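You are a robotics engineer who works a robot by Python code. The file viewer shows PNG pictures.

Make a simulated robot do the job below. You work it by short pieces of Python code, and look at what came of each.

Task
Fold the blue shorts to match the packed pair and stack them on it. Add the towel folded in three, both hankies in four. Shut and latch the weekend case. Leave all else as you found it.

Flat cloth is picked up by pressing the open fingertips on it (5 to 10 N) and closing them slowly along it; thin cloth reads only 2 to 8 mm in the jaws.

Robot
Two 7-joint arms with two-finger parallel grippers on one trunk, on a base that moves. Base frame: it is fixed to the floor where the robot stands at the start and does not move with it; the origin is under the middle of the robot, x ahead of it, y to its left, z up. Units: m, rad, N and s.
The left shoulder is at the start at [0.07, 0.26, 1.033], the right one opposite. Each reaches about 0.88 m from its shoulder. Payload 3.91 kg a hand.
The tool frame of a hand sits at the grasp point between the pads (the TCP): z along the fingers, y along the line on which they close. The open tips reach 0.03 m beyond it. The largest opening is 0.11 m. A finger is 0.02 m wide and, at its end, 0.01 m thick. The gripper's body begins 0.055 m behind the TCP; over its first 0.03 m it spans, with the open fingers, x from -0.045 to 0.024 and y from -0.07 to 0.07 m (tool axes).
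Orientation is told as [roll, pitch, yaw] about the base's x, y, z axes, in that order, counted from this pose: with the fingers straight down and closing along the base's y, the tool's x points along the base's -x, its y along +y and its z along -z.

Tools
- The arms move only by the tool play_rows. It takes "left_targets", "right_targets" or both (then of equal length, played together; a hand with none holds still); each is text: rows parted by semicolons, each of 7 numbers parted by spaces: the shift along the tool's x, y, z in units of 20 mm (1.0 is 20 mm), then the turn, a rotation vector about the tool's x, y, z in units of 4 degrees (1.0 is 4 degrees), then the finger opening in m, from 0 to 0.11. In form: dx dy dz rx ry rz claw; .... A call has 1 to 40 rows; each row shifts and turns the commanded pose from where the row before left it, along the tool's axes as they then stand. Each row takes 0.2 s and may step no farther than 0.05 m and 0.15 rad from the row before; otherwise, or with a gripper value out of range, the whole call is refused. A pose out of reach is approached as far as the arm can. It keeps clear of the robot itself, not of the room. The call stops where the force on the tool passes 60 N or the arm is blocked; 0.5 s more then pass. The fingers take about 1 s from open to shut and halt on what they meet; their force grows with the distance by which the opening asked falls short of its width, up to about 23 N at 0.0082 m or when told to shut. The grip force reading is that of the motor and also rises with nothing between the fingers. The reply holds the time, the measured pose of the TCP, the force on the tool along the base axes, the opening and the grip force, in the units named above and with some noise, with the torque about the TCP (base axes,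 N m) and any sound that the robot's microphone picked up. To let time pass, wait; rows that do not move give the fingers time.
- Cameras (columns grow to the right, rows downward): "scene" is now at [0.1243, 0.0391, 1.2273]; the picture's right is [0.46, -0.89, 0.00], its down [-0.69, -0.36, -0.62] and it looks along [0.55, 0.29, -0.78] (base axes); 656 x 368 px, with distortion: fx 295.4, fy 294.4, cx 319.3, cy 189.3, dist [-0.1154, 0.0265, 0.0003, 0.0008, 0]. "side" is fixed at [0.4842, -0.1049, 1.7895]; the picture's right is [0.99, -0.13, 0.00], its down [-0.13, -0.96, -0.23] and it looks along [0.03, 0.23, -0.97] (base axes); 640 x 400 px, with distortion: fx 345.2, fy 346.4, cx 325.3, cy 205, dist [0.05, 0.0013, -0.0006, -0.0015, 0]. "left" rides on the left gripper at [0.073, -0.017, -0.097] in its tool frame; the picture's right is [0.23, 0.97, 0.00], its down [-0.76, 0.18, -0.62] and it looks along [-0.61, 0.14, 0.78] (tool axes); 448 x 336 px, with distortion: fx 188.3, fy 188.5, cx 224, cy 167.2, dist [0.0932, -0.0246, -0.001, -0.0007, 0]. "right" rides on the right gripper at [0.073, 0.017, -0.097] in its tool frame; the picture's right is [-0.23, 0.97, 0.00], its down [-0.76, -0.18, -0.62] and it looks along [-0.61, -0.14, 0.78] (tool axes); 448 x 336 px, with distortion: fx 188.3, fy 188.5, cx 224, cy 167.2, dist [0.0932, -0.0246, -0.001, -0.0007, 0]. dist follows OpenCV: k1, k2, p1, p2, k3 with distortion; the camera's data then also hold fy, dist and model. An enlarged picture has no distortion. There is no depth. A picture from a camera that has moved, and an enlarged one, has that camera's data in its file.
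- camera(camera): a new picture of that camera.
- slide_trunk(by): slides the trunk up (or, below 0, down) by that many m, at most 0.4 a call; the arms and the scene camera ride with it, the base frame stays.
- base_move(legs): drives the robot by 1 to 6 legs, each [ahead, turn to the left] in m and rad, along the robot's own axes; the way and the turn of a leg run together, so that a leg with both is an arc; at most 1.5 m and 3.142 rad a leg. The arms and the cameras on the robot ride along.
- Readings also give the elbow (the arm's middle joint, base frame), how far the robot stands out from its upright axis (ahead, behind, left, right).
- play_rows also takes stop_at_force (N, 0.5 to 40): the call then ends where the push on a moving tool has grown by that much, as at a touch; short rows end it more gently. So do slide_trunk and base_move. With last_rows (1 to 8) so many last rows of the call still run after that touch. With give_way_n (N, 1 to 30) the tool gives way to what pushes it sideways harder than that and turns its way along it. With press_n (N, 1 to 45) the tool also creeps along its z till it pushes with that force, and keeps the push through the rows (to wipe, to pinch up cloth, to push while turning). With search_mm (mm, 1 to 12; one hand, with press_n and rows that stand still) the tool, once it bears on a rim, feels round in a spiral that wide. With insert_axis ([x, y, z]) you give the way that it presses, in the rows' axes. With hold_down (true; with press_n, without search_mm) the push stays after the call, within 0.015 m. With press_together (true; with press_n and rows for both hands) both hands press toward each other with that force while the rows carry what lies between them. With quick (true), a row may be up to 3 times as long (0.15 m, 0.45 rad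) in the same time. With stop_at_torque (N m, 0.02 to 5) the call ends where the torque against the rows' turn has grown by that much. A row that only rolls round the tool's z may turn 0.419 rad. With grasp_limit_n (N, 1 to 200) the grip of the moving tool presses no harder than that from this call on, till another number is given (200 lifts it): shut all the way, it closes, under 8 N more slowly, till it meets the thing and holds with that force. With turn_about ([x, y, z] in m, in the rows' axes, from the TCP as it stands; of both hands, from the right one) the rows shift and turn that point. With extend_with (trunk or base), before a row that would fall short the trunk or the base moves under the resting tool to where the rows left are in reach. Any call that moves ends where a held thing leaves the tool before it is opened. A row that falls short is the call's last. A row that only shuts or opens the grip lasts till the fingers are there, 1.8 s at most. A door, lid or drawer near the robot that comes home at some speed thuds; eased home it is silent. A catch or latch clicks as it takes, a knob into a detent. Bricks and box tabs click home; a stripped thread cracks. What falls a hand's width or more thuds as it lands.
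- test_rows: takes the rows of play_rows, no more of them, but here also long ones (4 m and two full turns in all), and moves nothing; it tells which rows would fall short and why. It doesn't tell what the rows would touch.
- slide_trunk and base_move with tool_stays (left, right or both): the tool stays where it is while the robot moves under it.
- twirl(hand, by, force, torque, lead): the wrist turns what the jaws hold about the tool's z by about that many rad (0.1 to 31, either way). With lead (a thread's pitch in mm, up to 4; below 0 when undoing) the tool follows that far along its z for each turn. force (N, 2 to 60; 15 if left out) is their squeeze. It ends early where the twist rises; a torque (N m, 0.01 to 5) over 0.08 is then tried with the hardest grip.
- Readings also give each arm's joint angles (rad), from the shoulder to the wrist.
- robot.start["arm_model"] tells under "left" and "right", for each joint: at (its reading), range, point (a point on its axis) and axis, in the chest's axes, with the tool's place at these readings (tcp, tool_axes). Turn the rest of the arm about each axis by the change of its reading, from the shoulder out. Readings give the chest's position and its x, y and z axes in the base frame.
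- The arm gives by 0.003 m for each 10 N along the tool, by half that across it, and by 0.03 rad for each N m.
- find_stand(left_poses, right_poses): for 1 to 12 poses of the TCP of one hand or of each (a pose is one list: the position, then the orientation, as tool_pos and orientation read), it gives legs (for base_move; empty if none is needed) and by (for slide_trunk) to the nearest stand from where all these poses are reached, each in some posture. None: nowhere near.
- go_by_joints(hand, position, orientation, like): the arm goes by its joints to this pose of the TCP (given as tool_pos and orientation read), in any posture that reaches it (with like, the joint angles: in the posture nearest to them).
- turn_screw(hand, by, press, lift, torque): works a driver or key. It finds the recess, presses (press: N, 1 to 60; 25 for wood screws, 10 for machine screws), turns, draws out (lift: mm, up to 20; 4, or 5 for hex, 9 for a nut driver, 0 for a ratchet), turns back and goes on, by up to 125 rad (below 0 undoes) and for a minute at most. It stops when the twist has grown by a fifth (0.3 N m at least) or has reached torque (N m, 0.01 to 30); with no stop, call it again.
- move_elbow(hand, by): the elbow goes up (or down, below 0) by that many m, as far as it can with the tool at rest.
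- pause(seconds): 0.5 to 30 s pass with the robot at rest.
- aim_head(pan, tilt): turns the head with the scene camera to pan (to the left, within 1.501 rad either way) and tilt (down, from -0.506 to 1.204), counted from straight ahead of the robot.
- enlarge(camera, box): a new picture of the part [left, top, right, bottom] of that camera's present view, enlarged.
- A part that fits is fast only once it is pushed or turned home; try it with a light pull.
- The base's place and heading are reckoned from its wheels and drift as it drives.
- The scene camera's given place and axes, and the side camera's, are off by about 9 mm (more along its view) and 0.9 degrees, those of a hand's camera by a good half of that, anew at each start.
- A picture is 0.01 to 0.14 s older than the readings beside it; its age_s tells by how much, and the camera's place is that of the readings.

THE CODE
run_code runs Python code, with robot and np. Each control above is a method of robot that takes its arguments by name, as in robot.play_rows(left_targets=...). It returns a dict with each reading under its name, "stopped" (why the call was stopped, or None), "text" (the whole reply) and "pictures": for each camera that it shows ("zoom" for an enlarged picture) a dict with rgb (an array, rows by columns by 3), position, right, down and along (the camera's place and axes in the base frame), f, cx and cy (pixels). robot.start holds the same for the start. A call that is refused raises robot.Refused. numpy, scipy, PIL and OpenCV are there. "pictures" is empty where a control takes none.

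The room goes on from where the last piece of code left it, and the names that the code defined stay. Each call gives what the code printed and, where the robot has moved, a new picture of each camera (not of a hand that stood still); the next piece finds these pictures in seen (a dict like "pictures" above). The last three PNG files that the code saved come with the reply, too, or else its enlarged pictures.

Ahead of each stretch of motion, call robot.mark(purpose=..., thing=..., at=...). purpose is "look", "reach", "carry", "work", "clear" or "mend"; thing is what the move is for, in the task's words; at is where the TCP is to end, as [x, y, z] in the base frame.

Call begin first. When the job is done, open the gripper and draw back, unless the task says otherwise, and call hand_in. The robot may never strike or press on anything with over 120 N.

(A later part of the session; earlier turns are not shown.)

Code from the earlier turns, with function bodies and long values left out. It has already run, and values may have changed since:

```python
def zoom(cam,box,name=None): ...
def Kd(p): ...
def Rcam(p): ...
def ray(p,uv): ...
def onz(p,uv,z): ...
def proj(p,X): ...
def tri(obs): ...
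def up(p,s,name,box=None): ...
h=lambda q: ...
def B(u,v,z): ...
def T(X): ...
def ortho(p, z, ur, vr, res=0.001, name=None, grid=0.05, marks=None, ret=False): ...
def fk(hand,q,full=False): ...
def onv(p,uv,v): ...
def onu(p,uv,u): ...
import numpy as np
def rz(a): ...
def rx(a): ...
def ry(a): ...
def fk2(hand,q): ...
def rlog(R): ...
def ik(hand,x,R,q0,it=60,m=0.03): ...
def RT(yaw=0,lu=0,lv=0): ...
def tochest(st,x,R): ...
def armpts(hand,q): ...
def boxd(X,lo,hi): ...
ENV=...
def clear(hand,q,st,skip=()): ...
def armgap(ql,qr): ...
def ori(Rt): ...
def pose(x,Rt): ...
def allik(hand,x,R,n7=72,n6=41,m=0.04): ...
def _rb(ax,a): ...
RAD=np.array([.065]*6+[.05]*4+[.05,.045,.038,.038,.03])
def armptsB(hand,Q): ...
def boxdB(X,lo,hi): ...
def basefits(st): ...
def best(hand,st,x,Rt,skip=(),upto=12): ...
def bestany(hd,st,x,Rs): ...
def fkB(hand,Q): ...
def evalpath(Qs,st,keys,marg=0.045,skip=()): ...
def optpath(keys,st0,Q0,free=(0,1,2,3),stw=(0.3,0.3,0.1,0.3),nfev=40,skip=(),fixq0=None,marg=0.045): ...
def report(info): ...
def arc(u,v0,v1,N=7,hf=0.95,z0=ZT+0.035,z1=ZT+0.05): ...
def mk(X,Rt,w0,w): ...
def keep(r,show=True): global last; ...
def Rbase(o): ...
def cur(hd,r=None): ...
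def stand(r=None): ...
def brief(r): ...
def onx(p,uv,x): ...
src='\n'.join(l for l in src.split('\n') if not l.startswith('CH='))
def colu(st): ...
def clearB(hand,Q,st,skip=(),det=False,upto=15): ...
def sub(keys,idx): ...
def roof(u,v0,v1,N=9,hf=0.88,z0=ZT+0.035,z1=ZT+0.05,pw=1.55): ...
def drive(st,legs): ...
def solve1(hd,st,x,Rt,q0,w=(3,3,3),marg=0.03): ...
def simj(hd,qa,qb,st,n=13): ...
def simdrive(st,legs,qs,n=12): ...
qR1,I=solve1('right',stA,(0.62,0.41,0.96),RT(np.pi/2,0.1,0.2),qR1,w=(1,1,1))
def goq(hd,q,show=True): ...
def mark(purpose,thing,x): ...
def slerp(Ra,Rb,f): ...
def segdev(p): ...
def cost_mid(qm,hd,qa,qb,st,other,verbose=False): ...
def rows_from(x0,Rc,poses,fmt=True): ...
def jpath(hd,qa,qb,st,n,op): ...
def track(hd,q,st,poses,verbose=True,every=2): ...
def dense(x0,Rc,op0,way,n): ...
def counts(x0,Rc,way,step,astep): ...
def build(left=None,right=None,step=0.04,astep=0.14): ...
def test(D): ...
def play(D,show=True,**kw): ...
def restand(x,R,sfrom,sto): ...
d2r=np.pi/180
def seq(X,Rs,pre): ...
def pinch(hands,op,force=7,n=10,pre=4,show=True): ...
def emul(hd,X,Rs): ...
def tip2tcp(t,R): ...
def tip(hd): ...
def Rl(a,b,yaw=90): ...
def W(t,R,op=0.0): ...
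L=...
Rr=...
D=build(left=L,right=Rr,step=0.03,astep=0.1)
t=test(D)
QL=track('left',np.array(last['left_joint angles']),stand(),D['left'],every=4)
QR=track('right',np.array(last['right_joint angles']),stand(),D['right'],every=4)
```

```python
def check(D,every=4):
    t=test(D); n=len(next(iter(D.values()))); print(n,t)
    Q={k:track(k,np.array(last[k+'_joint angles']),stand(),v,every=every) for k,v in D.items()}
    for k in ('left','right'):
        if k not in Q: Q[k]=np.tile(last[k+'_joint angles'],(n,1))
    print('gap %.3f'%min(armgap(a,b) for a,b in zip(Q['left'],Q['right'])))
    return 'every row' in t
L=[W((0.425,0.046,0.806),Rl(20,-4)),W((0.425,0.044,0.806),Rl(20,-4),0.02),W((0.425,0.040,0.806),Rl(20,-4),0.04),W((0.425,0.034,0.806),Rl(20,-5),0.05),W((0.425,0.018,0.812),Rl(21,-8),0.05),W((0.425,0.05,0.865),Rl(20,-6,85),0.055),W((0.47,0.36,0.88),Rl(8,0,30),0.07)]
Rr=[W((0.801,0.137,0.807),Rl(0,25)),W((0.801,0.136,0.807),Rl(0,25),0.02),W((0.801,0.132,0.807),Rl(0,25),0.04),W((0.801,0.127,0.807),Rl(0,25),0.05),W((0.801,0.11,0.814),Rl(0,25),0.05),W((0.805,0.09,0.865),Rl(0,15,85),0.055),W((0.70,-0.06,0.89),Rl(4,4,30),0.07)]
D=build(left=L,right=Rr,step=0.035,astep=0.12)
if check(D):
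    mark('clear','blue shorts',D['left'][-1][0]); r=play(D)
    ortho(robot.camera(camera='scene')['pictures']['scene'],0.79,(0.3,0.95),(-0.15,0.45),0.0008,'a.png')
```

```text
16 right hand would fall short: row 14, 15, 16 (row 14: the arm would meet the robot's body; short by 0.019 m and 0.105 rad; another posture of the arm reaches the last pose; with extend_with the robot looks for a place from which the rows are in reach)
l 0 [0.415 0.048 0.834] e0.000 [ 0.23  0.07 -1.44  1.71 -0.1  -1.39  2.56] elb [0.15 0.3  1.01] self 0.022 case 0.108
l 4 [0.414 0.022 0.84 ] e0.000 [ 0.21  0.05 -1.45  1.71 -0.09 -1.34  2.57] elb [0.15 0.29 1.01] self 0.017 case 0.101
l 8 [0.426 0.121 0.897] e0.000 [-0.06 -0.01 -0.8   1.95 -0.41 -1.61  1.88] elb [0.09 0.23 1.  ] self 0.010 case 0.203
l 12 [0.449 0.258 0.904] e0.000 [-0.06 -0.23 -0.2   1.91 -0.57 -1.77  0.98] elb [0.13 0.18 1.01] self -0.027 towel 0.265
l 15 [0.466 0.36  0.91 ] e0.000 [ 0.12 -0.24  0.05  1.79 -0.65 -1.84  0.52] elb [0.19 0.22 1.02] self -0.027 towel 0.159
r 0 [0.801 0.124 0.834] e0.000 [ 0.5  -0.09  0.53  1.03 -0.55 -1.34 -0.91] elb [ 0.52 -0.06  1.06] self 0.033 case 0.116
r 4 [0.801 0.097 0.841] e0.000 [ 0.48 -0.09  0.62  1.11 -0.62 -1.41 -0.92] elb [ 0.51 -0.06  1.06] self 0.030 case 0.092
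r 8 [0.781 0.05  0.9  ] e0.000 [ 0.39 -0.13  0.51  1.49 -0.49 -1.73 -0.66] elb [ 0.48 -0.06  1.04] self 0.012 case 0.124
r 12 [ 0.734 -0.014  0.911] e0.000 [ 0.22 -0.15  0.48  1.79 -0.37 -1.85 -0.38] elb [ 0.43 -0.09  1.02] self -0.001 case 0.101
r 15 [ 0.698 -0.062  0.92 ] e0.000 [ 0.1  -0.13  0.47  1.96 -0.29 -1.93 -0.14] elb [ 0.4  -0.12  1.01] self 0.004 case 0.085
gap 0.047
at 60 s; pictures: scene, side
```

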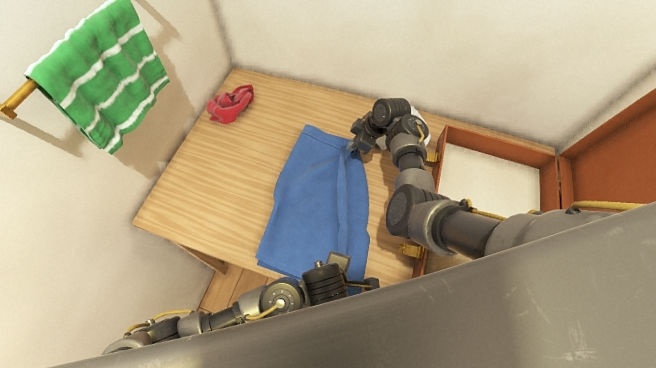

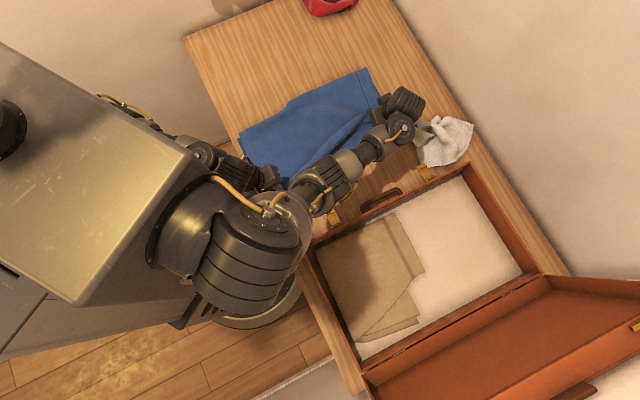

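```python
L[-1]=W((0.44,0.37,0.89),Rl(12,3,45),0.07)
Rr[-1]=W((0.80,0.075,0.91),Rl(3,3,45),0.07)
D=build(left=L,right=Rr,step=0.035,astep=0.12)
if check(D):
    mark('clear','blue shorts',D['left'][-1][0]); r=play(D)
    ortho(robot.camera(camera='scene')['pictures']['scene'],0.79,(0.3,0.95),(-0.15,0.45),0.0008,'a.png')
```

```text
17 right hand would fall short: row 17 (row 17: the arm would meet the robot's body; short by 0.004 m and 0.052 rad; another posture of the arm reaches the last pose; with extend_with the robot looks for a place from which the rows are in reach)
l 0 [0.415 0.048 0.834] e0.000 [ 0.23  0.07 -1.44  1.71 -0.1  -1.39  2.56] elb [0.15 0.3  1.01] self 0.022 case 0.108
l 4 [0.414 0.022 0.84 ] e0.000 [ 0.21  0.05 -1.45  1.71 -0.09 -1.34  2.57] elb [0.15 0.29 1.01] self 0.017 case 0.101
l 8 [0.419 0.116 0.898] e0.000 [-0.02  0.04 -0.9   1.97 -0.36 -1.6   2.03] elb [0.09 0.25 1.  ] self 0.021 case 0.199
l 12 [0.426 0.242 0.909] e0.000 [-0.12 -0.12 -0.35  2.02 -0.45 -1.72  1.25] elb [0.09 0.2  1.01] self -0.005 towel 0.295
l 16 [0.434 0.368 0.919] e0.000 [ 0.02 -0.18  0.    1.96 -0.49 -1.79  0.65] elb [0.14 0.22 1.01] self -0.013 towel 0.165
r 0 [0.801 0.124 0.834] e0.000 [ 0.5  -0.09  0.53  1.03 -0.55 -1.34 -0.91] elb [ 0.52 -0.06  1.06] self 0.033 case 0.116
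r 4 [0.801 0.097 0.841] e0.000 [ 0.48 -0.09  0.62  1.11 -0.62 -1.41 -0.92] elb [ 0.51 -0.06  1.06] self 0.030 case 0.092
r 8 [0.804 0.08  0.903] e0.000 [ 0.47 -0.09  0.43  1.34 -0.48 -1.69 -0.66] elb [ 0.51 -0.06  1.06] self 0.028 case 0.144
r 12 [0.801 0.077 0.922] e0.000 [ 0.45 -0.06  0.29  1.42 -0.34 -1.76 -0.4 ] elb [ 0.51 -0.07  1.05] self 0.030 case 0.140
r 16 [0.798 0.073 0.94 ] e0.000 [ 0.46 -0.01  0.16  1.46 -0.21 -1.84 -0.14] elb [ 0.52 -0.08  1.06] self 0.037 case 0.138
gap 0.051
at 60 s; pictures: scene, side
```

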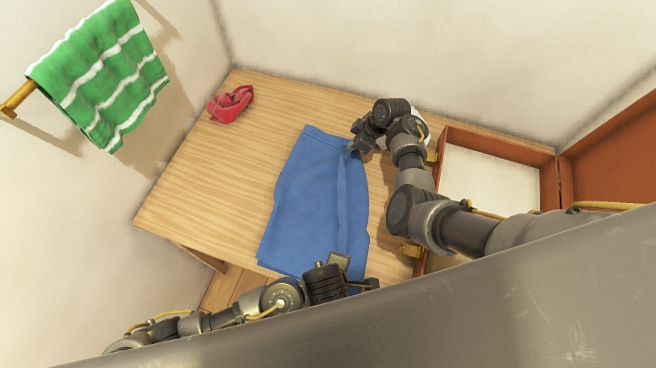

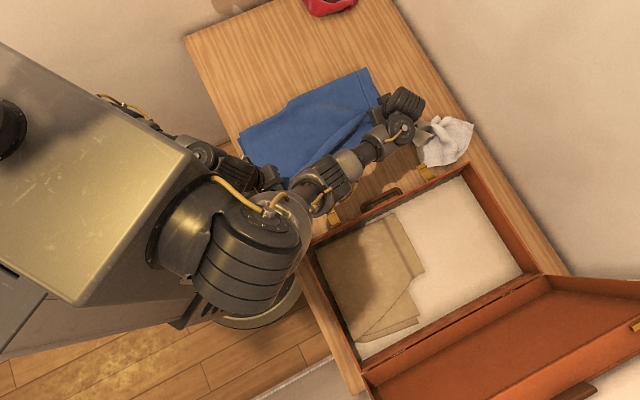

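```python
def camgap(L):
    c=L[:,14]; E=L[:,5]; P=L[:,9]; d=P-E; t=np.clip(((c-E)*d).sum(1)/(d*d).sum(1),0,1)
    return np.linalg.norm(c-E-t[:,None]*d,axis=1)
for hd,q in [('right',[0.36,-0.03,-0.41,1.93,-0.27,-1.77,-0.28]),('right',[0.21,0.02,0.23,1.93,-0.13,-1.91,-0.68]),('right',[0.46,-0.01,0.16,1.46,-0.21,-1.83,-0.18]),('right',[0.2,-0.14,0.48,1.85,-0.34,-1.87,-0.3]),('right',list(qR1)),('left',[0.02,-0.18,0.,1.96,-0.49,-1.79,0.65]),('left',[0.12,-0.24,0.05,1.79,-0.65,-1.84,0.52]),('left',[-0.04,-0.04,-0.88,2.44,-0.17,-1.9,1.58])]:
    print(hd,camgap(armptsB(hd,np.array([q]))))
Rr[-1]=W((0.80,0.075,0.905),Rl(10,3,50),0.07)
D=build(left=L,right=Rr,step=0.035,astep=0.12)
if check(D,8):
    mark('clear','blue shorts',D['left'][-1][0]); r=play(D)
    ortho(robot.camera(camera='scene')['pictures']['scene'],0.79,(0.3,0.95),(-0.15,0.45),0.0008,'a.png')
```

```text
right [0.0697]
right [0.0695]
right [0.0638]
right [0.0615]
right [0.0592]
left [0.0938]
left [0.0811]
left [0.1351]
17 every row is in reach
l 0 [0.415 0.048 0.834] e0.000 [ 0.23  0.07 -1.44  1.71 -0.1  -1.39  2.56] elb [0.15 0.3  1.01] self 0.022 case 0.108
l 8 [0.419 0.116 0.898] e0.000 [-0.02  0.04 -0.9   1.97 -0.36 -1.6   2.03] elb [0.09 0.25 1.  ] self 0.021 case 0.199
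l 16 [0.434 0.368 0.919] e0.000 [ 0.02 -0.18  0.    1.96 -0.49 -1.79  0.65] elb [0.14 0.22 1.01] self -0.013 towel 0.165
r 0 [0.801 0.124 0.834] e0.000 [ 0.5  -0.09  0.53  1.03 -0.55 -1.34 -0.91] elb [ 0.52 -0.06  1.06] self 0.033 case 0.116
r 8 [0.803 0.08  0.902] e0.000 [ 0.45 -0.09  0.43  1.36 -0.49 -1.67 -0.66] elb [ 0.51 -0.06  1.06] self 0.026 case 0.142
r 16 [0.795 0.073 0.935] e0.000 [ 0.39  0.02  0.07  1.54 -0.24 -1.75 -0.14] elb [ 0.51 -0.1   1.04] self 0.037 case 0.121
gap 0.051
t 63.6 stopped: None stand [ 0.158 -0.004  0.581  1.382]
  l [0.4342 0.3676 0.9197] lean [12.  3.] yaw44 open 0.071 grip 0.0 F [-0.  -0.3  0.1] q [ 0.02 -0.16 -0.03  1.96 -0.44 -1.8   0.64] self -0.010
  r [0.7948 0.0737 0.9351] lean [10.  3.] yaw49 open 0.0688 grip 0.1 F [ 0.3  0.1 -0.2] q [ 0.39  0.02  0.07  1.53 -0.25 -1.76 -0.13] self 0.037
   > left joints allow a turn about the tool's z of: [0.0, -2.793]
   > right joints allow a turn about the tool's z of: [4.189, -3.665]
at 64 s; pictures: scene, right, left, side, a.png
```

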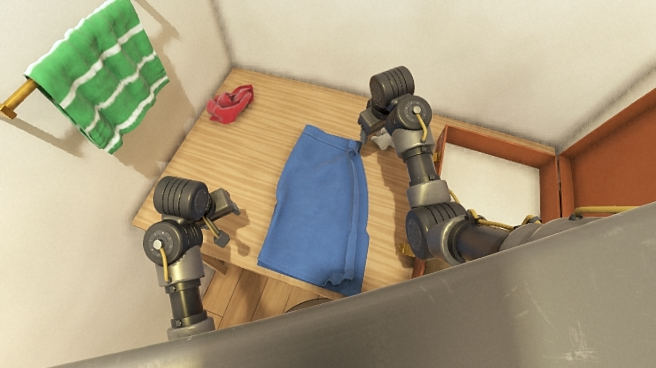

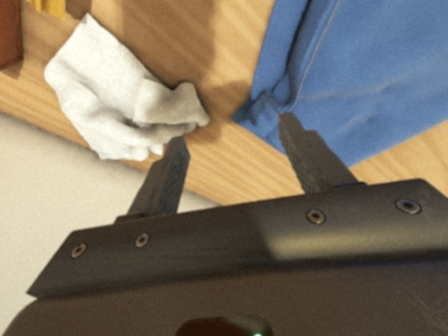

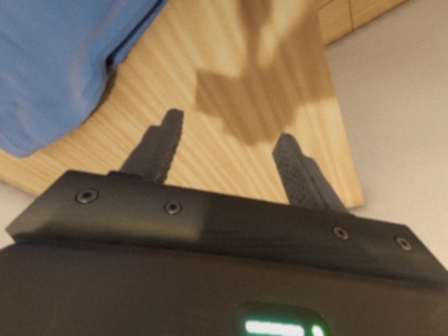

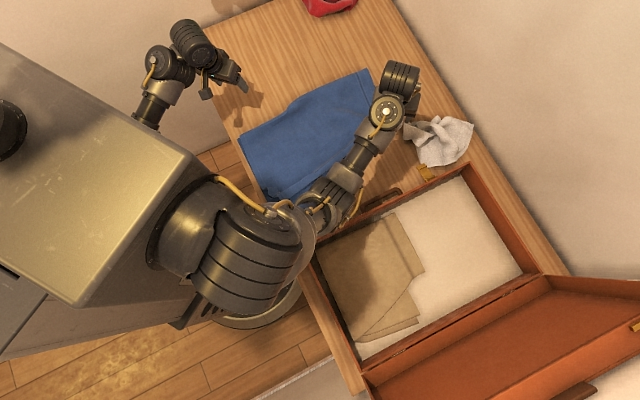

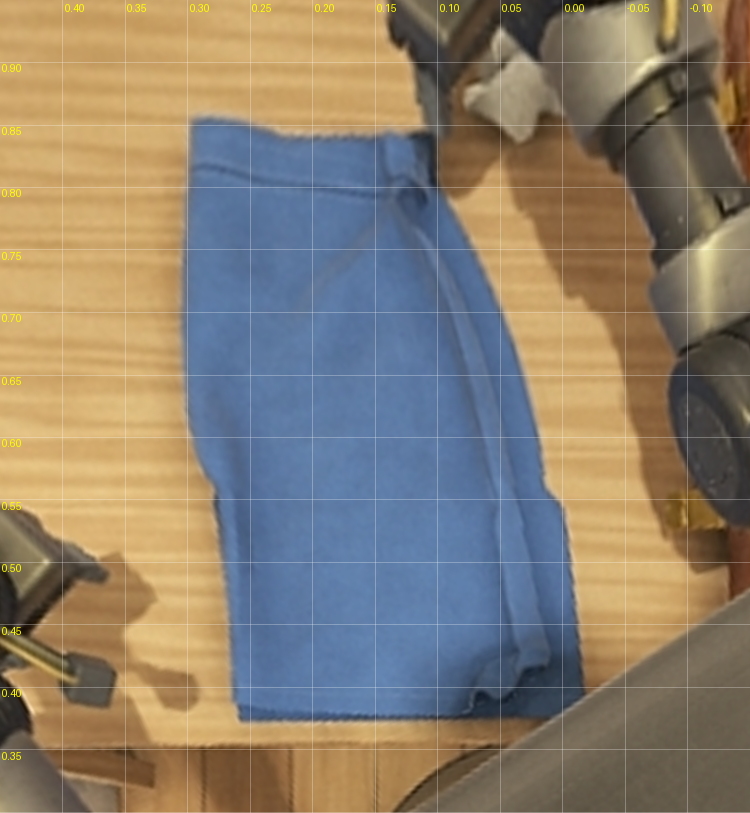

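```python
p=zoom('scene',[290,215,390,305],'a.png'); p2=zoom('scene',[300,115,390,200],'b.png'); p3=zoom('right',[220,0,380,160],'c.png')
```

```text
at 64 s; pictures: a.png, b.png, c.png
```

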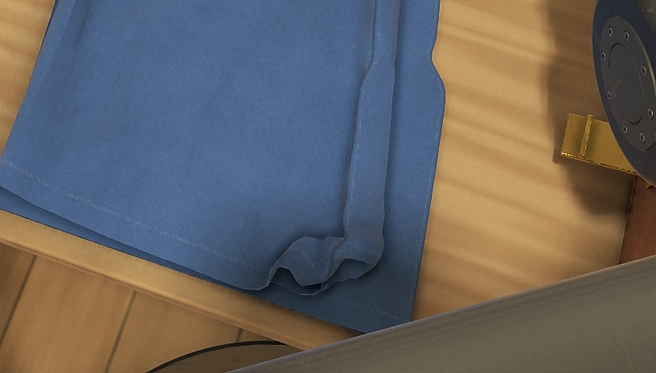

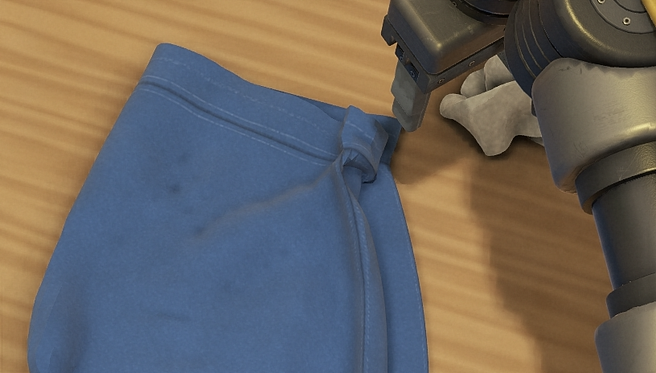

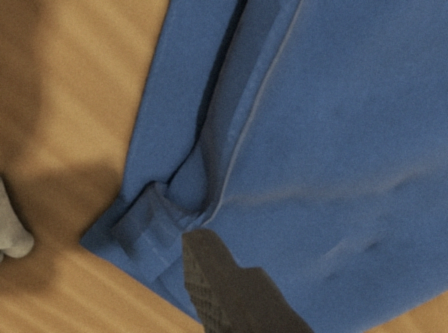

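```python
Rr=[W((0.79,0.16,0.845),Rl(2,3,80),0.07),W((0.79,0.185,0.81),Rl(0,5),0.07),W((0.79,0.18,0.7935),Rl(0,5),0.07)]
D1=build(right=Rr,step=0.03,astep=0.12)
S=dense(*D1['right'][-1],[W((0.79,0.085,0.7915),Rl(0,5),0.07),W((0.787,0.055,0.797),Rl(0,5),0.07),W((0.78,0.04,0.83),Rl(0,5),0.07)],[8,2,2])
D={'right':D1['right']+S}
if check(D,5):
    mark('mend','blue shorts',D['right'][-1][0]); r=play(D)
    p=zoom('scene',[250,115,400,305],'a.png')
```

```text
20 every row is in reach
r 0 [0.794 0.091 0.923] e0.000 [ 0.42  0.01  0.07  1.46 -0.28 -1.72 -0.19] elb [ 0.51 -0.09  1.05] self 0.036 case 0.128
r 5 [0.789 0.17  0.857] e0.000 [ 0.61 -0.02 -0.02  0.91 -0.42 -1.46 -0.45] elb [ 0.56 -0.04  1.09] self 0.053 case 0.182
r 10 [0.79  0.142 0.823] e0.000 [ 0.59  0.03 -0.    0.85 -0.49 -1.36 -0.52] elb [ 0.56 -0.06  1.08] self 0.057 case 0.167
r 15 [0.79  0.082 0.821] e0.000 [ 0.47  0.06  0.14  1.03 -0.6  -1.45 -0.54] elb [ 0.54 -0.1   1.06] self 0.053 case 0.111
r 19 [0.78  0.037 0.86 ] e0.000 [ 0.4  -0.01  0.39  1.3  -0.76 -1.67 -0.59] elb [ 0.51 -0.09  1.04] self 0.036 case 0.097
gap 0.269
t 68.0 stopped: None stand [ 0.158 -0.003  0.581  1.382]
  l [0.434  0.367  0.9199] lean [12.  3.] yaw44 open 0.071 grip 0.1 F [-0.  -0.3  0.1] q [ 0.02 -0.16 -0.04  1.96 -0.44 -1.8   0.64] self -0.010
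  r [0.78   0.038  0.8607] lean [0. 5.] yaw90 open 0.0688 grip 0.0 F [ 0.6  0.2 -0.1] q [ 0.39 -0.01  0.38  1.31 -0.7  -1.68 -0.65] self 0.034
   > right joints allow a turn about the tool's z of: [5.411, -3.142]
at 68 s; pictures: scene, right, side, a.png
```

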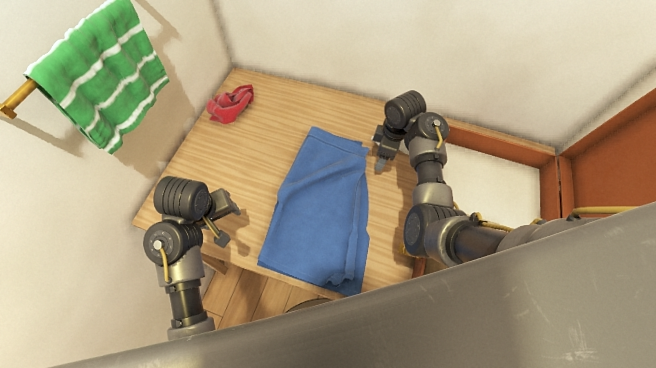

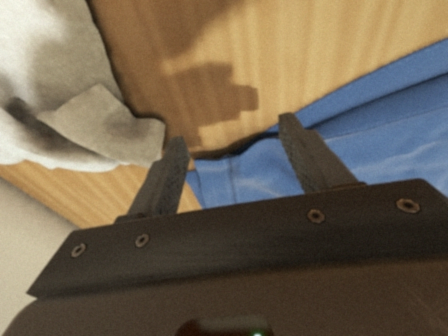

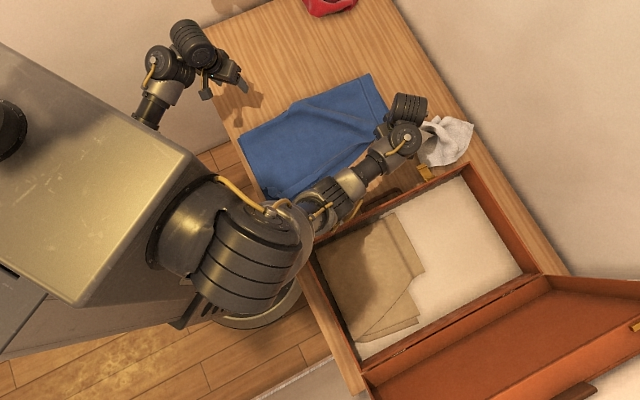

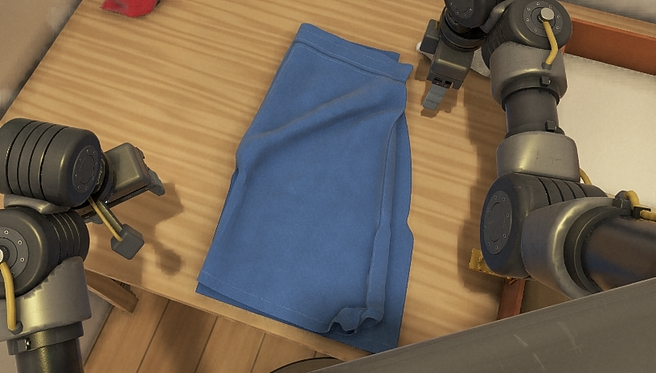

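```python
ortho(p,0.79,(0.33,0.92),(-0.1,0.38),0.0006,'a.png')
ps=zoom('side',[230,60,410,210]); ortho(ps,0.79,(0.33,0.92),(-0.1,0.38),0.0006,'b.png')
```

```text
at 68 s; pictures: a.png, b.png
```

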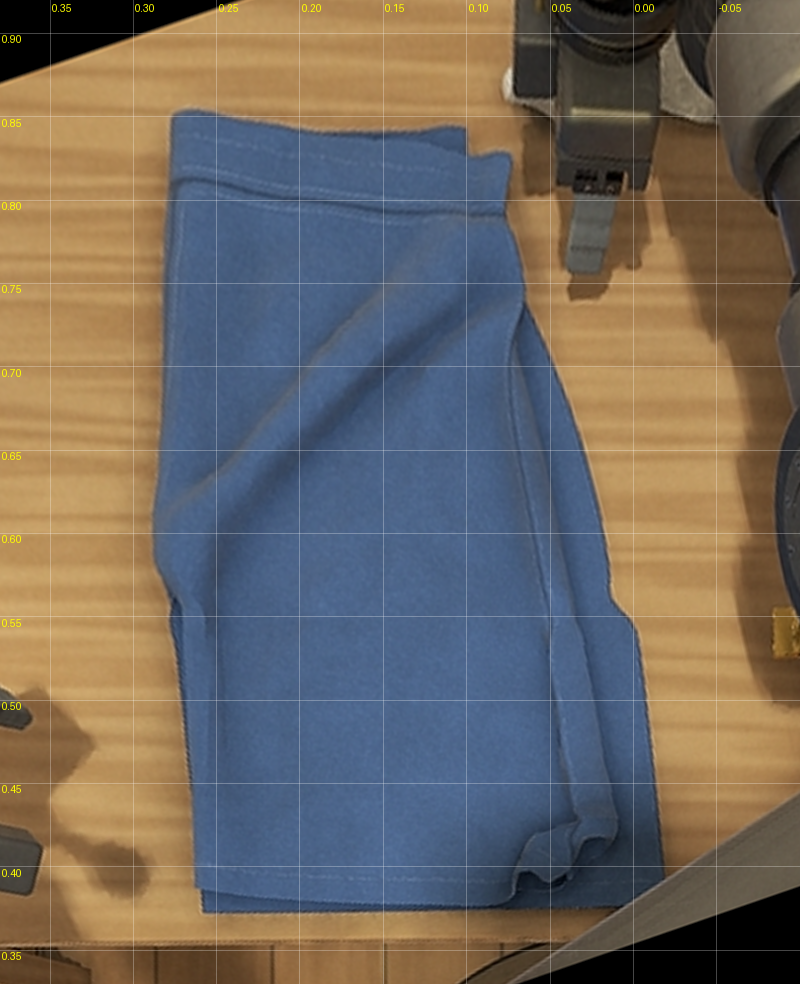

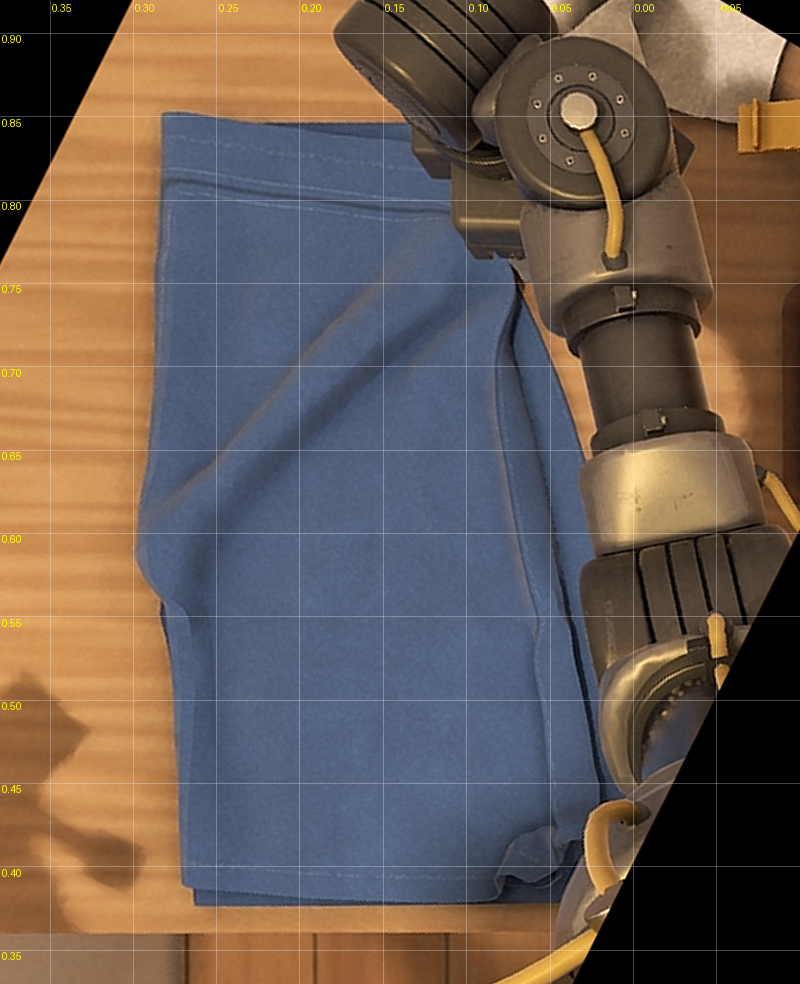

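```python
RAD[3:6]=0.045
src2=src.replace("res+=[25*np.maximum(marg-d,0).max(1) for d in ds.values()]","ds['cam']=(camgap(L)-0.072+marg)[:,None]\n        res+=[25*np.maximum(marg-d,0).max(1) for d in ds.values()]")
exec(src2); RAD=np.array([.065]*3+[.04]*3+[.045]*4+[.05,.045,.038,.038,.03])
_clearB=clearB
def clearB(hand,Q,st,skip=(),det=False,upto=15):
    out=_clearB(hand,Q,st,skip,True,upto); out['cam']=camgap(armptsB(hand,Q))-0.067
    return out if det else np.min(list(out.values()),axis=0)
L=[W((0.43,0.27,0.83),Rl(3,-5,20),0.02),W((0.425,0.235,0.798),Rl(0,-8,10),0.0)]
Rr=[W((0.50,0.085,0.835),Rl(6,5),0.075),W((0.437,0.115,0.80),Rl(0,8),0.075)]
D=build(left=L,right=Rr,step=0.035,astep=0.12); check(D,3)
D2=build(left=L+[L[-1]],right=Rr+[W((0.437,-0.04,0.792),Rl(0,8),0.075)],step=0.035,astep=0.12); check(D2,30)
```

```text
12 every row is in reach
l 0 [0.433 0.356 0.913] e0.000 [ 0.01 -0.17 -0.04  1.94 -0.45 -1.8   0.61] elb [0.14 0.22 1.01] self 0.013 cam 0.024
l 3 [0.432 0.325 0.893] e0.000 [-0.01 -0.19 -0.07  1.89 -0.49 -1.8   0.54] elb [0.14 0.2  1.01] self 0.008 cam 0.020
l 6 [0.43  0.294 0.873] e0.000 [-0.03 -0.21 -0.11  1.83 -0.53 -1.8   0.48] elb [0.13 0.2  1.01] self 0.004 cam 0.017
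l 9 [0.427 0.261 0.849] e0.000 [-0.04 -0.22 -0.15  1.74 -0.57 -1.77  0.42] elb [0.13 0.19 1.01] self 0.002 cam 0.016
l 11 [0.425 0.239 0.828] e0.000 [-0.04 -0.22 -0.18  1.65 -0.61 -1.74  0.37] elb [0.13 0.19 1.01] self 0.001 cam 0.016
r 0 [0.749 0.043 0.861] e0.000 [ 0.32 -0.06  0.37  1.43 -0.71 -1.71 -0.63] elb [ 0.47 -0.09  1.03] cam 0.014 self 0.043
r 3 [0.654 0.058 0.862] e0.000 [ 0.11 -0.17  0.26  1.72 -0.74 -1.75 -0.52] elb [ 0.39 -0.1   1.01] cam 0.008 self 0.018
r 6 [0.56  0.073 0.864] e0.000 [-0.09 -0.15  0.01  1.9  -0.76 -1.74 -0.27] elb [ 0.33 -0.14  1.01] cam 0.005 self 0.019
r 9 [0.477 0.092 0.853] e0.000 [-0.18 -0.06 -0.27  1.94 -0.79 -1.7   0.04] elb [ 0.31 -0.18  1.01] cam 0.010 self 0.032
r 11 [0.437 0.111 0.83 ] e0.000 [-0.18 -0.04 -0.38  1.86 -0.78 -1.6   0.15] elb [ 0.31 -0.18  1.01] cam 0.020 self 0.035
gap 0.033
17 every row is in reach
l 0 [0.433 0.356 0.913] e0.000 [ 0.01 -0.17 -0.04  1.94 -0.45 -1.8   0.61] elb [0.14 0.22 1.01] self 0.013 cam 0.024
l 16 [0.425 0.239 0.828] e0.000 [-0.04 -0.22 -0.18  1.65 -0.61 -1.74  0.37] elb [0.13 0.19 1.01] self 0.001 cam 0.016
r 0 [0.749 0.043 0.861] e0.000 [ 0.32 -0.06  0.37  1.43 -0.71 -1.71 -0.63] elb [ 0.47 -0.09  1.03] cam 0.014 self 0.043
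r 16 [ 0.437 -0.044  0.822] e0.000 [-0.52 -0.17  0.19  2.1  -0.91 -1.47 -0.34] elb [ 0.19 -0.22  1.04] self 0.009 case 0.023
gap 0.033
at 68 s; pictures: scene, side
```

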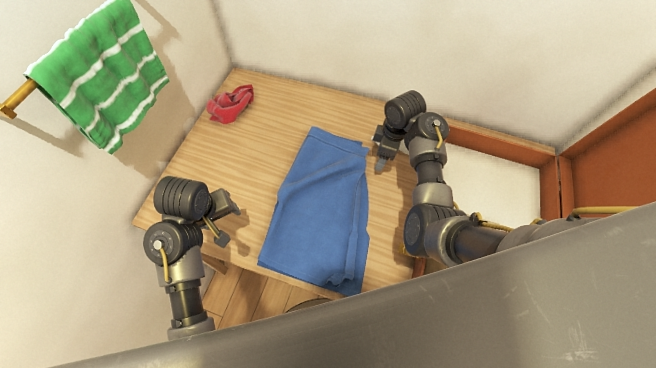

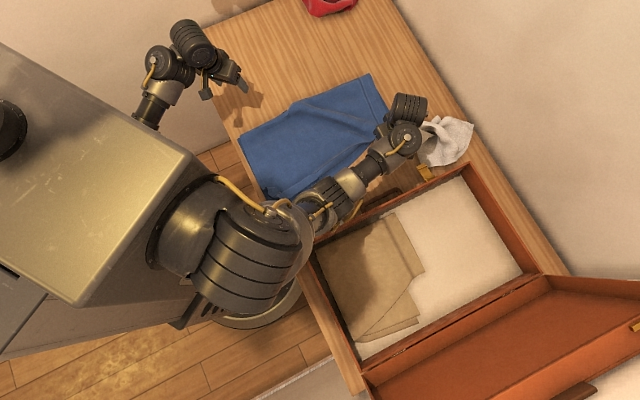

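```python
ENV['case']=([0.405,-0.48,0.77],[0.945,-0.135,0.872])
mark('mend','blue shorts',L[-1][0])
r=play(D,False)
r=keep(robot.play_rows(left_targets='; '.join(['0 0 0 0 0 0 0']*4),press_n=5,hold_down=True))
S=dense(*cur('right'),0.075,[W((0.437,0.10,0.793),Rl(0,6),0.075),W((0.437,0.0,0.7905),Rl(0,1),0.075),W((0.437,-0.035,0.7905),Rl(0,0),0.075),W((0.46,-0.045,0.83),Rl(4,0),0.075)],[2,8,3,3])
D={'right':S}; mark('mend','blue shorts',S[-1][0])
if check(D,8): r=play(D); p=zoom('scene',[250,115,400,305],'a.png')
```

```text
t 72.2 stopped: None stand [ 0.158 -0.003  0.581  1.382]
  l [0.4252 0.2382 0.8211] lean [ 0. -8.] yaw10 open 0.0 grip 18.3 F [ 0.1 -0.  -0.2] q [-0.05 -0.15 -0.35  1.66 -0.13 -1.7   0.06] cam 0.011
  r [0.4379 0.1105 0.8296] lean [-0.  8.] yaw90 open 0.0749 grip 0.0 F [ 0.4  0.2 -0.2] q [-0.18 -0.04 -0.39  1.86 -0.76 -1.6   0.13] cam 0.019
   > left joints allow a turn about the tool's z of: [0.0, -3.84]
16 every row is in reach
r 0 [0.437 0.104 0.826] e0.000 [-0.18 -0.03 -0.39  1.85 -0.76 -1.61  0.13] elb [ 0.31 -0.19  1.01] cam 0.019 self 0.037
r 8 [0.437 0.012 0.821] e0.000 [-0.36 -0.   -0.2   2.   -0.79 -1.64 -0.02] elb [ 0.27 -0.23  1.02] cam 0.014 self 0.043
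r 15 [ 0.458 -0.045  0.86 ] e0.000 [-0.47 -0.07  0.01  2.2  -0.77 -1.71 -0.27] elb [ 0.22 -0.24  1.03] cam 0.008 self 0.030
gap 0.038
t 75.9 stopped: None stand [ 0.158 -0.003  0.581  1.383]
  l [0.4251 0.2373 0.815 ] lean [ 0. -8.] yaw10 open 0.0 grip 17.9 F [-0.3 -0.2  4.3] q [-0.04 -0.15 -0.35  1.64 -0.12 -1.68  0.07] cam 0.013
  r [ 0.4568 -0.0459  0.8593] lean [4. 0.] yaw90 open 0.0749 grip 0.1 F [ 0.5  0.2 -0.1] q [-0.48 -0.07  0.01  2.2  -0.78 -1.7  -0.26] cam 0.008
   > right joints allow a turn about the tool's z of: [3.316, -1.571]
at 76 s; pictures: scene, right, left, side, a.png
```

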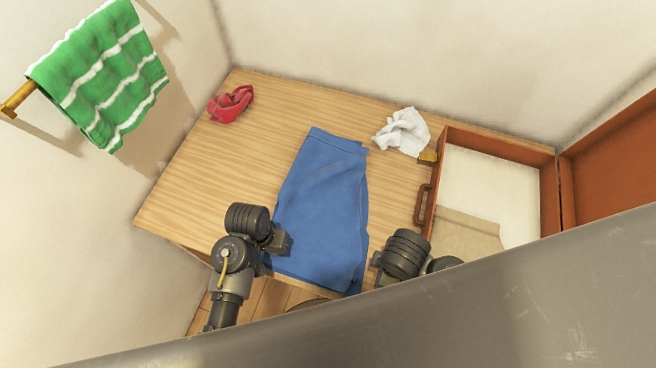

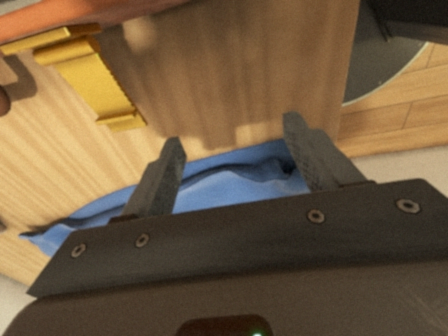

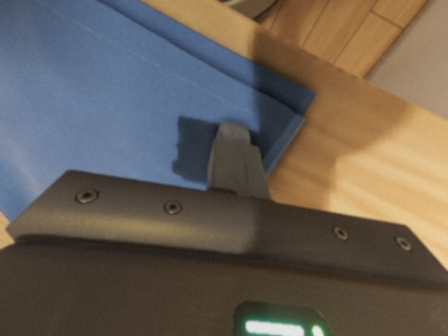

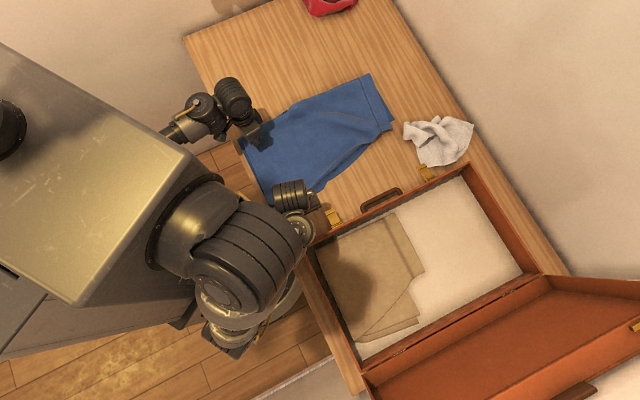

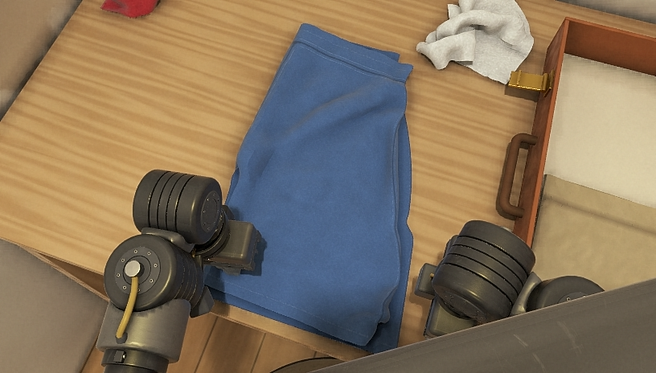

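```python
ortho(p,0.79,(0.33,0.92),(-0.1,0.38),0.0006,'a.png')
ortho(seen['right'],0.786,(0.33,0.75),(-0.2,0.15),0.0005,'b.png')
pc=zoom('scene',[400,100,600,260],'c.png'); PC8=pc; rt8=seen['right']
```

```text
at 76 s; pictures: a.png, b.png, c.png
```

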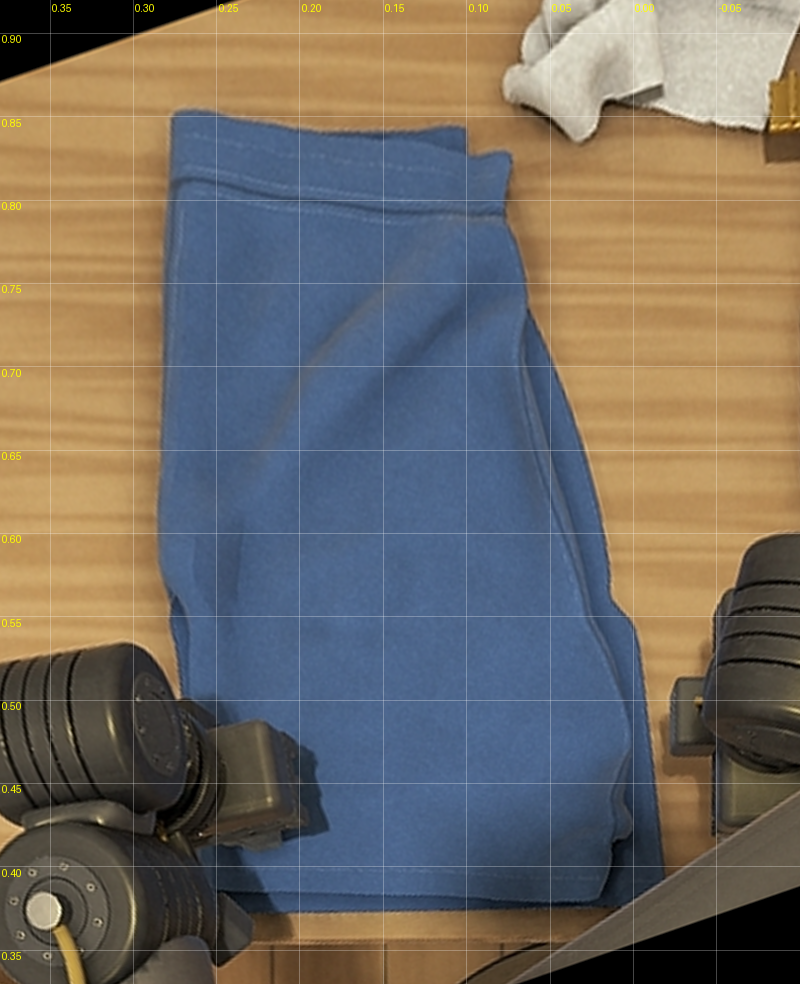

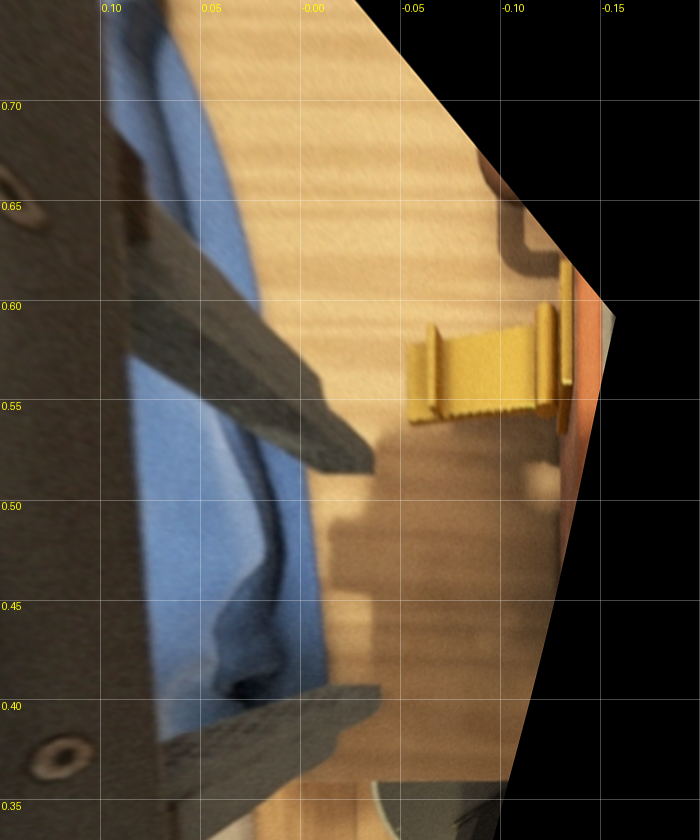

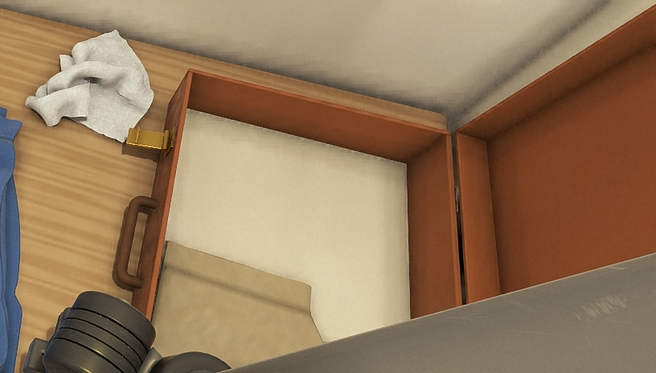

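```python
RLp=Rl(0,-4,0); RRp=Rl(0,4,0)
L=[W((0.43,0.24,0.825),Rl(3,-7,8),0.015),W((0.56,0.268,0.83),Rl(2,-4,2),0.064),W((0.582,0.272,0.805),RLp,0.064)]
Rr=[W((0.475,-0.03,0.835),Rl(5,1,75),0.075),W((0.565,0.035,0.835),Rl(3,4,8),0.072),W((0.582,0.045,0.805),RRp,0.072)]
D=build(left=L,right=Rr,step=0.03,astep=0.14)
if check(D,5):
    mark('reach','blue shorts',D['left'][-1][0]); r=play(D)
    ortho(robot.camera(camera='left')['pictures']['left'],0.785,(0.48,0.68),(0.17,0.37),0.0004,'a.png',marks=[tip('left')+[0,s,0] for s in (-.032,.032)])
    ortho(robot.camera(camera='right')['pictures']['right'],0.785,(0.48,0.68),(-0.05,0.15),0.0004,'b.png',marks=[tip('right')+[0,s,0] for s in (-.036,.036)])
```

```text
13 left hand would fall short: row 7, 8, 9, 10, 11, 12, 13 (row 7: the arm would meet the robot's body; short by 0.015 m and 0.017 rad; another posture of the arm reaches the last pose; with extend_with the robot looks for a place from which the rows are in reach)
l 0 [0.427 0.24  0.835] e0.000 [-0.05 -0.15 -0.36  1.71 -0.13 -1.72  0.06] elb [0.12 0.2  1.01] cam 0.010 self 0.013
l 5 [0.486 0.255 0.857] e0.000 [ 0.1  -0.18 -0.37  1.59 -0.15 -1.74  0.04] elb [0.17 0.22 1.02] self 0.004 cam 0.008
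l 10 [0.559 0.27  0.86 ] e0.000 [ 0.31 -0.23 -0.38  1.31 -0.15 -1.66  0.03] elb [0.24 0.25 1.04] self -0.003 cam 0.013
l 12 [0.582 0.274 0.835] e0.000 [ 0.41 -0.25 -0.37  1.08 -0.15 -1.56  0.01] elb [0.28 0.26 1.06] self 0.010 cam 0.021
r 0 [ 0.465 -0.038  0.862] e0.000 [-0.45 -0.07  0.01  2.2  -0.76 -1.71 -0.14] elb [ 0.23 -0.23  1.03] cam 0.008 self 0.029
r 5 [ 0.513 -0.002  0.865] e0.000 [-0.31 -0.11  0.02  2.1  -0.61 -1.75  0.33] elb [ 0.27 -0.19  1.01] cam 0.013 self 0.024
r 10 [0.563 0.033 0.865] e0.000 [-0.16 -0.11  0.01  1.98 -0.43 -1.75  0.84] elb [ 0.31 -0.16  1.01] self 0.027 cam 0.039
r 12 [0.582 0.043 0.835] e0.000 [-0.09 -0.11  0.03  1.82 -0.38 -1.7   0.91] elb [ 0.33 -0.15  1.01] self 0.027 cam 0.046
gap 0.087
at 76 s; pictures: scene, side
```

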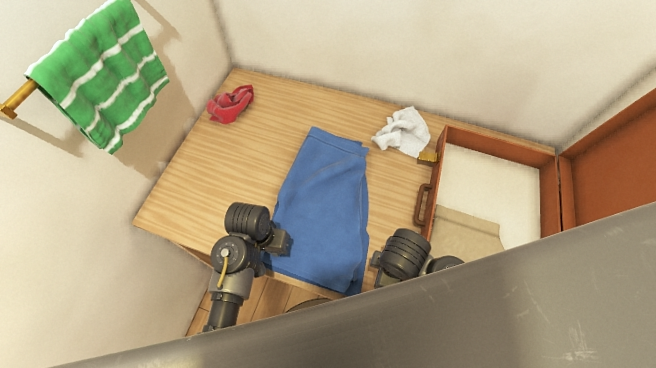

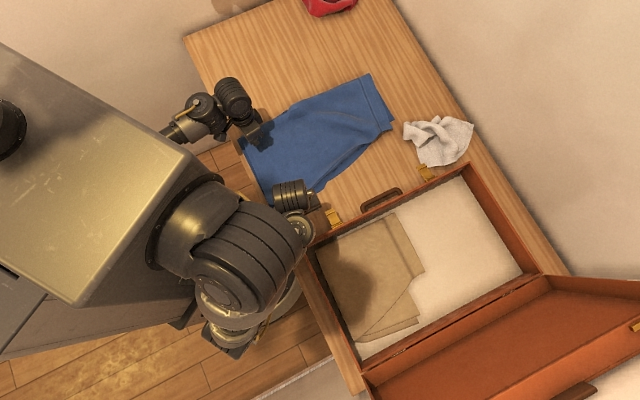

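```python
brief(last)
L=[W((0.435,0.245,0.825),Rl(5,-5,10),0.04)]
Rr=[W((0.52,0.0,0.835),Rl(5,2,50),0.072)]
D=build(left=L,right=Rr,step=0.03,astep=0.14)
if check(D,5):
    mark('reach','blue shorts',(0.582,0.274,0.835)); r=play(D,False)
    r=keep(robot.base_move(legs=[[0,-0.45]],tool_stays='both'))
    L=[W((0.56,0.268,0.83),Rl(2,-4,2),0.064),W((0.582,0.272,0.805),RLp,0.064)]
    Rr=[W((0.57,0.038,0.83),Rl(3,4,6),0.072),W((0.582,0.045,0.805),RRp,0.072)]
    D=build(left=L,right=Rr,step=0.03,astep=0.14); ok=check(D,5)
```

```text
t 75.9 stopped: None stand [ 0.158 -0.003  0.581  1.383]
  l [0.4251 0.2373 0.815 ] lean [ 0. -8.] yaw10 open 0.0 grip 17.9 F [-0.3 -0.2  4.3] q [-0.04 -0.15 -0.35  1.64 -0.12 -1.68  0.07] cam 0.013
  r [ 0.4568 -0.0459  0.8593] lean [4. 0.] yaw90 open 0.0749 grip 0.1 F [ 0.5  0.2 -0.1] q [-0.48 -0.07  0.01  2.2  -0.78 -1.7  -0.26] cam 0.008
   > right joints allow a turn about the tool's z of: [3.316, -1.571]
5 every row is in reach
l 0 [0.427 0.239 0.823] e0.000 [-0.05 -0.14 -0.36  1.67 -0.12 -1.69  0.08] elb [0.12 0.21 1.01] cam 0.013 self 0.015
l 4 [0.432 0.248 0.855] e0.000 [-0.05 -0.11 -0.4   1.79 -0.12 -1.72  0.11] elb [0.11 0.21 1.01] cam 0.011 self 0.020
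r 0 [ 0.469 -0.037  0.86 ] e0.000 [-0.44 -0.09  0.02  2.18 -0.75 -1.71 -0.17] elb [ 0.23 -0.23  1.03] cam 0.007 self 0.027
r 4 [ 0.517 -0.001  0.865] e0.000 [-0.3  -0.09  0.    2.1  -0.63 -1.74  0.3 ] elb [ 0.27 -0.2   1.01] cam 0.013 self 0.029
gap 0.117
t 81.9 stopped: None stand [ 0.158 -0.003  0.135  1.383]
  l [0.4322 0.2481 0.8525] lean [ 5. -5.] yaw10 open 0.0403 grip 0.2 F [ 0.  -0.2  0. ] q [-0.32 -0.09 -0.02  2.07  0.02 -1.68  0.01] cam 0.012
  r [0.518  0.0012 0.8647] lean [5. 2.] yaw50 open 0.0718 grip 0.1 F [ 0.4  0.3 -0.3] q [-0.02 -0.12 -0.4   1.79 -0.71 -1.77  0.36] cam 0.012
8 right hand would fall short: row 8 (row 8: the arm would meet the robot's body; short by 0.014 m and 0.052 rad; another posture of the arm reaches the last pose; with extend_with the robot looks for a place from which the rows are in reach)
l 0 [0.453 0.252 0.854] e0.000 [-0.26 -0.09 -0.02  2.03  0.02 -1.71 -0.01] elb [0.13 0.22 1.01] cam 0.009 self 0.029
l 5 [0.559 0.27  0.86 ] e0.000 [ 0.05 -0.08 -0.    1.75 -0.01 -1.78 -0.08] elb [0.25 0.24 1.01] cam 0.002 self 0.033
l 7 [0.582 0.274 0.835] e0.000 [ 0.13 -0.07  0.01  1.58 -0.03 -1.72 -0.11] elb [0.27 0.25 1.01] cam 0.007 self 0.033
r 0 [0.526 0.007 0.864] e0.000 [ 0.01 -0.12 -0.41  1.76 -0.66 -1.76  0.45] elb [ 0.29 -0.19  1.01] cam 0.017 self 0.017
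r 5 [0.568 0.036 0.86 ] e0.000 [ 0.12 -0.15 -0.46  1.6  -0.4  -1.7   0.89] elb [ 0.33 -0.17  1.02] self 0.009 cam 0.045
r 7 [0.582 0.043 0.835] e0.000 [ 0.17 -0.17 -0.43  1.45 -0.35 -1.64  0.93] elb [ 0.34 -0.16  1.02] self 0.003 cam 0.050
gap 0.087
at 82 s; pictures: scene, right, left, side
```

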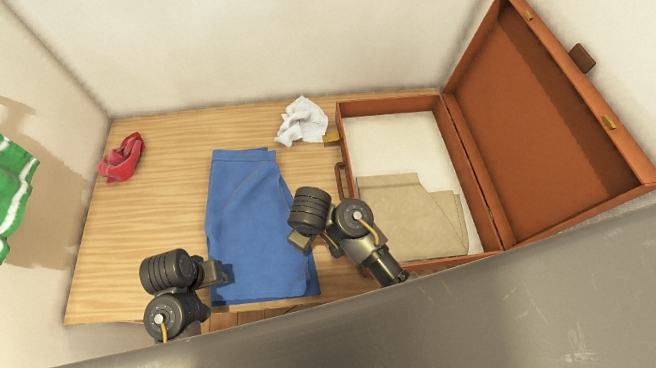

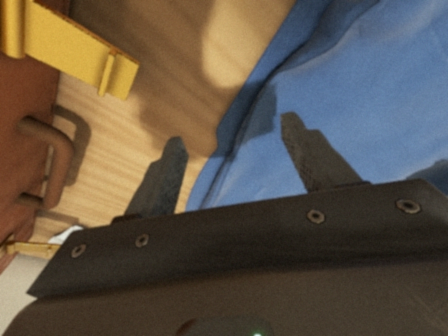

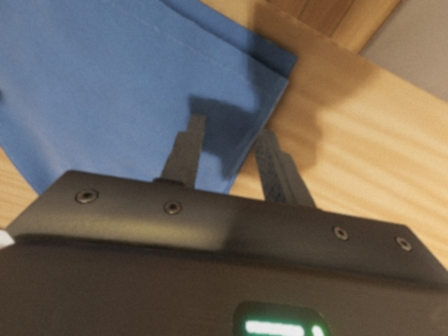

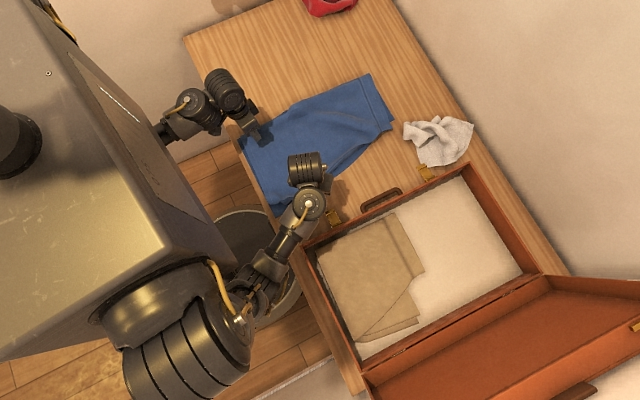

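```python
brief(last)
sc9=robot.camera(camera='scene')['pictures']['scene']; sd9=robot.camera(camera='side')['pictures']['side']
PC9=zoom('scene',[310,80,540,280],'a.png'); PS9=zoom('side',[290,150,560,400],'b.png'); PL9=zoom('scene',[430,0,656,220],'c.png')
```

```text
t 81.9 stopped: None stand [ 0.158 -0.003  0.135  1.383]
  l [0.4322 0.2481 0.8525] lean [ 5. -5.] yaw10 open 0.0403 grip 0.2 F [ 0.  -0.2  0. ] q [-0.32 -0.09 -0.02  2.07  0.02 -1.68  0.01] cam 0.012
  r [0.518  0.0012 0.8647] lean [5. 2.] yaw50 open 0.0718 grip 0.1 F [ 0.4  0.3 -0.3] q [-0.02 -0.12 -0.4   1.79 -0.71 -1.77  0.36] cam 0.012
at 82 s; pictures: a.png, b.png, c.png
```

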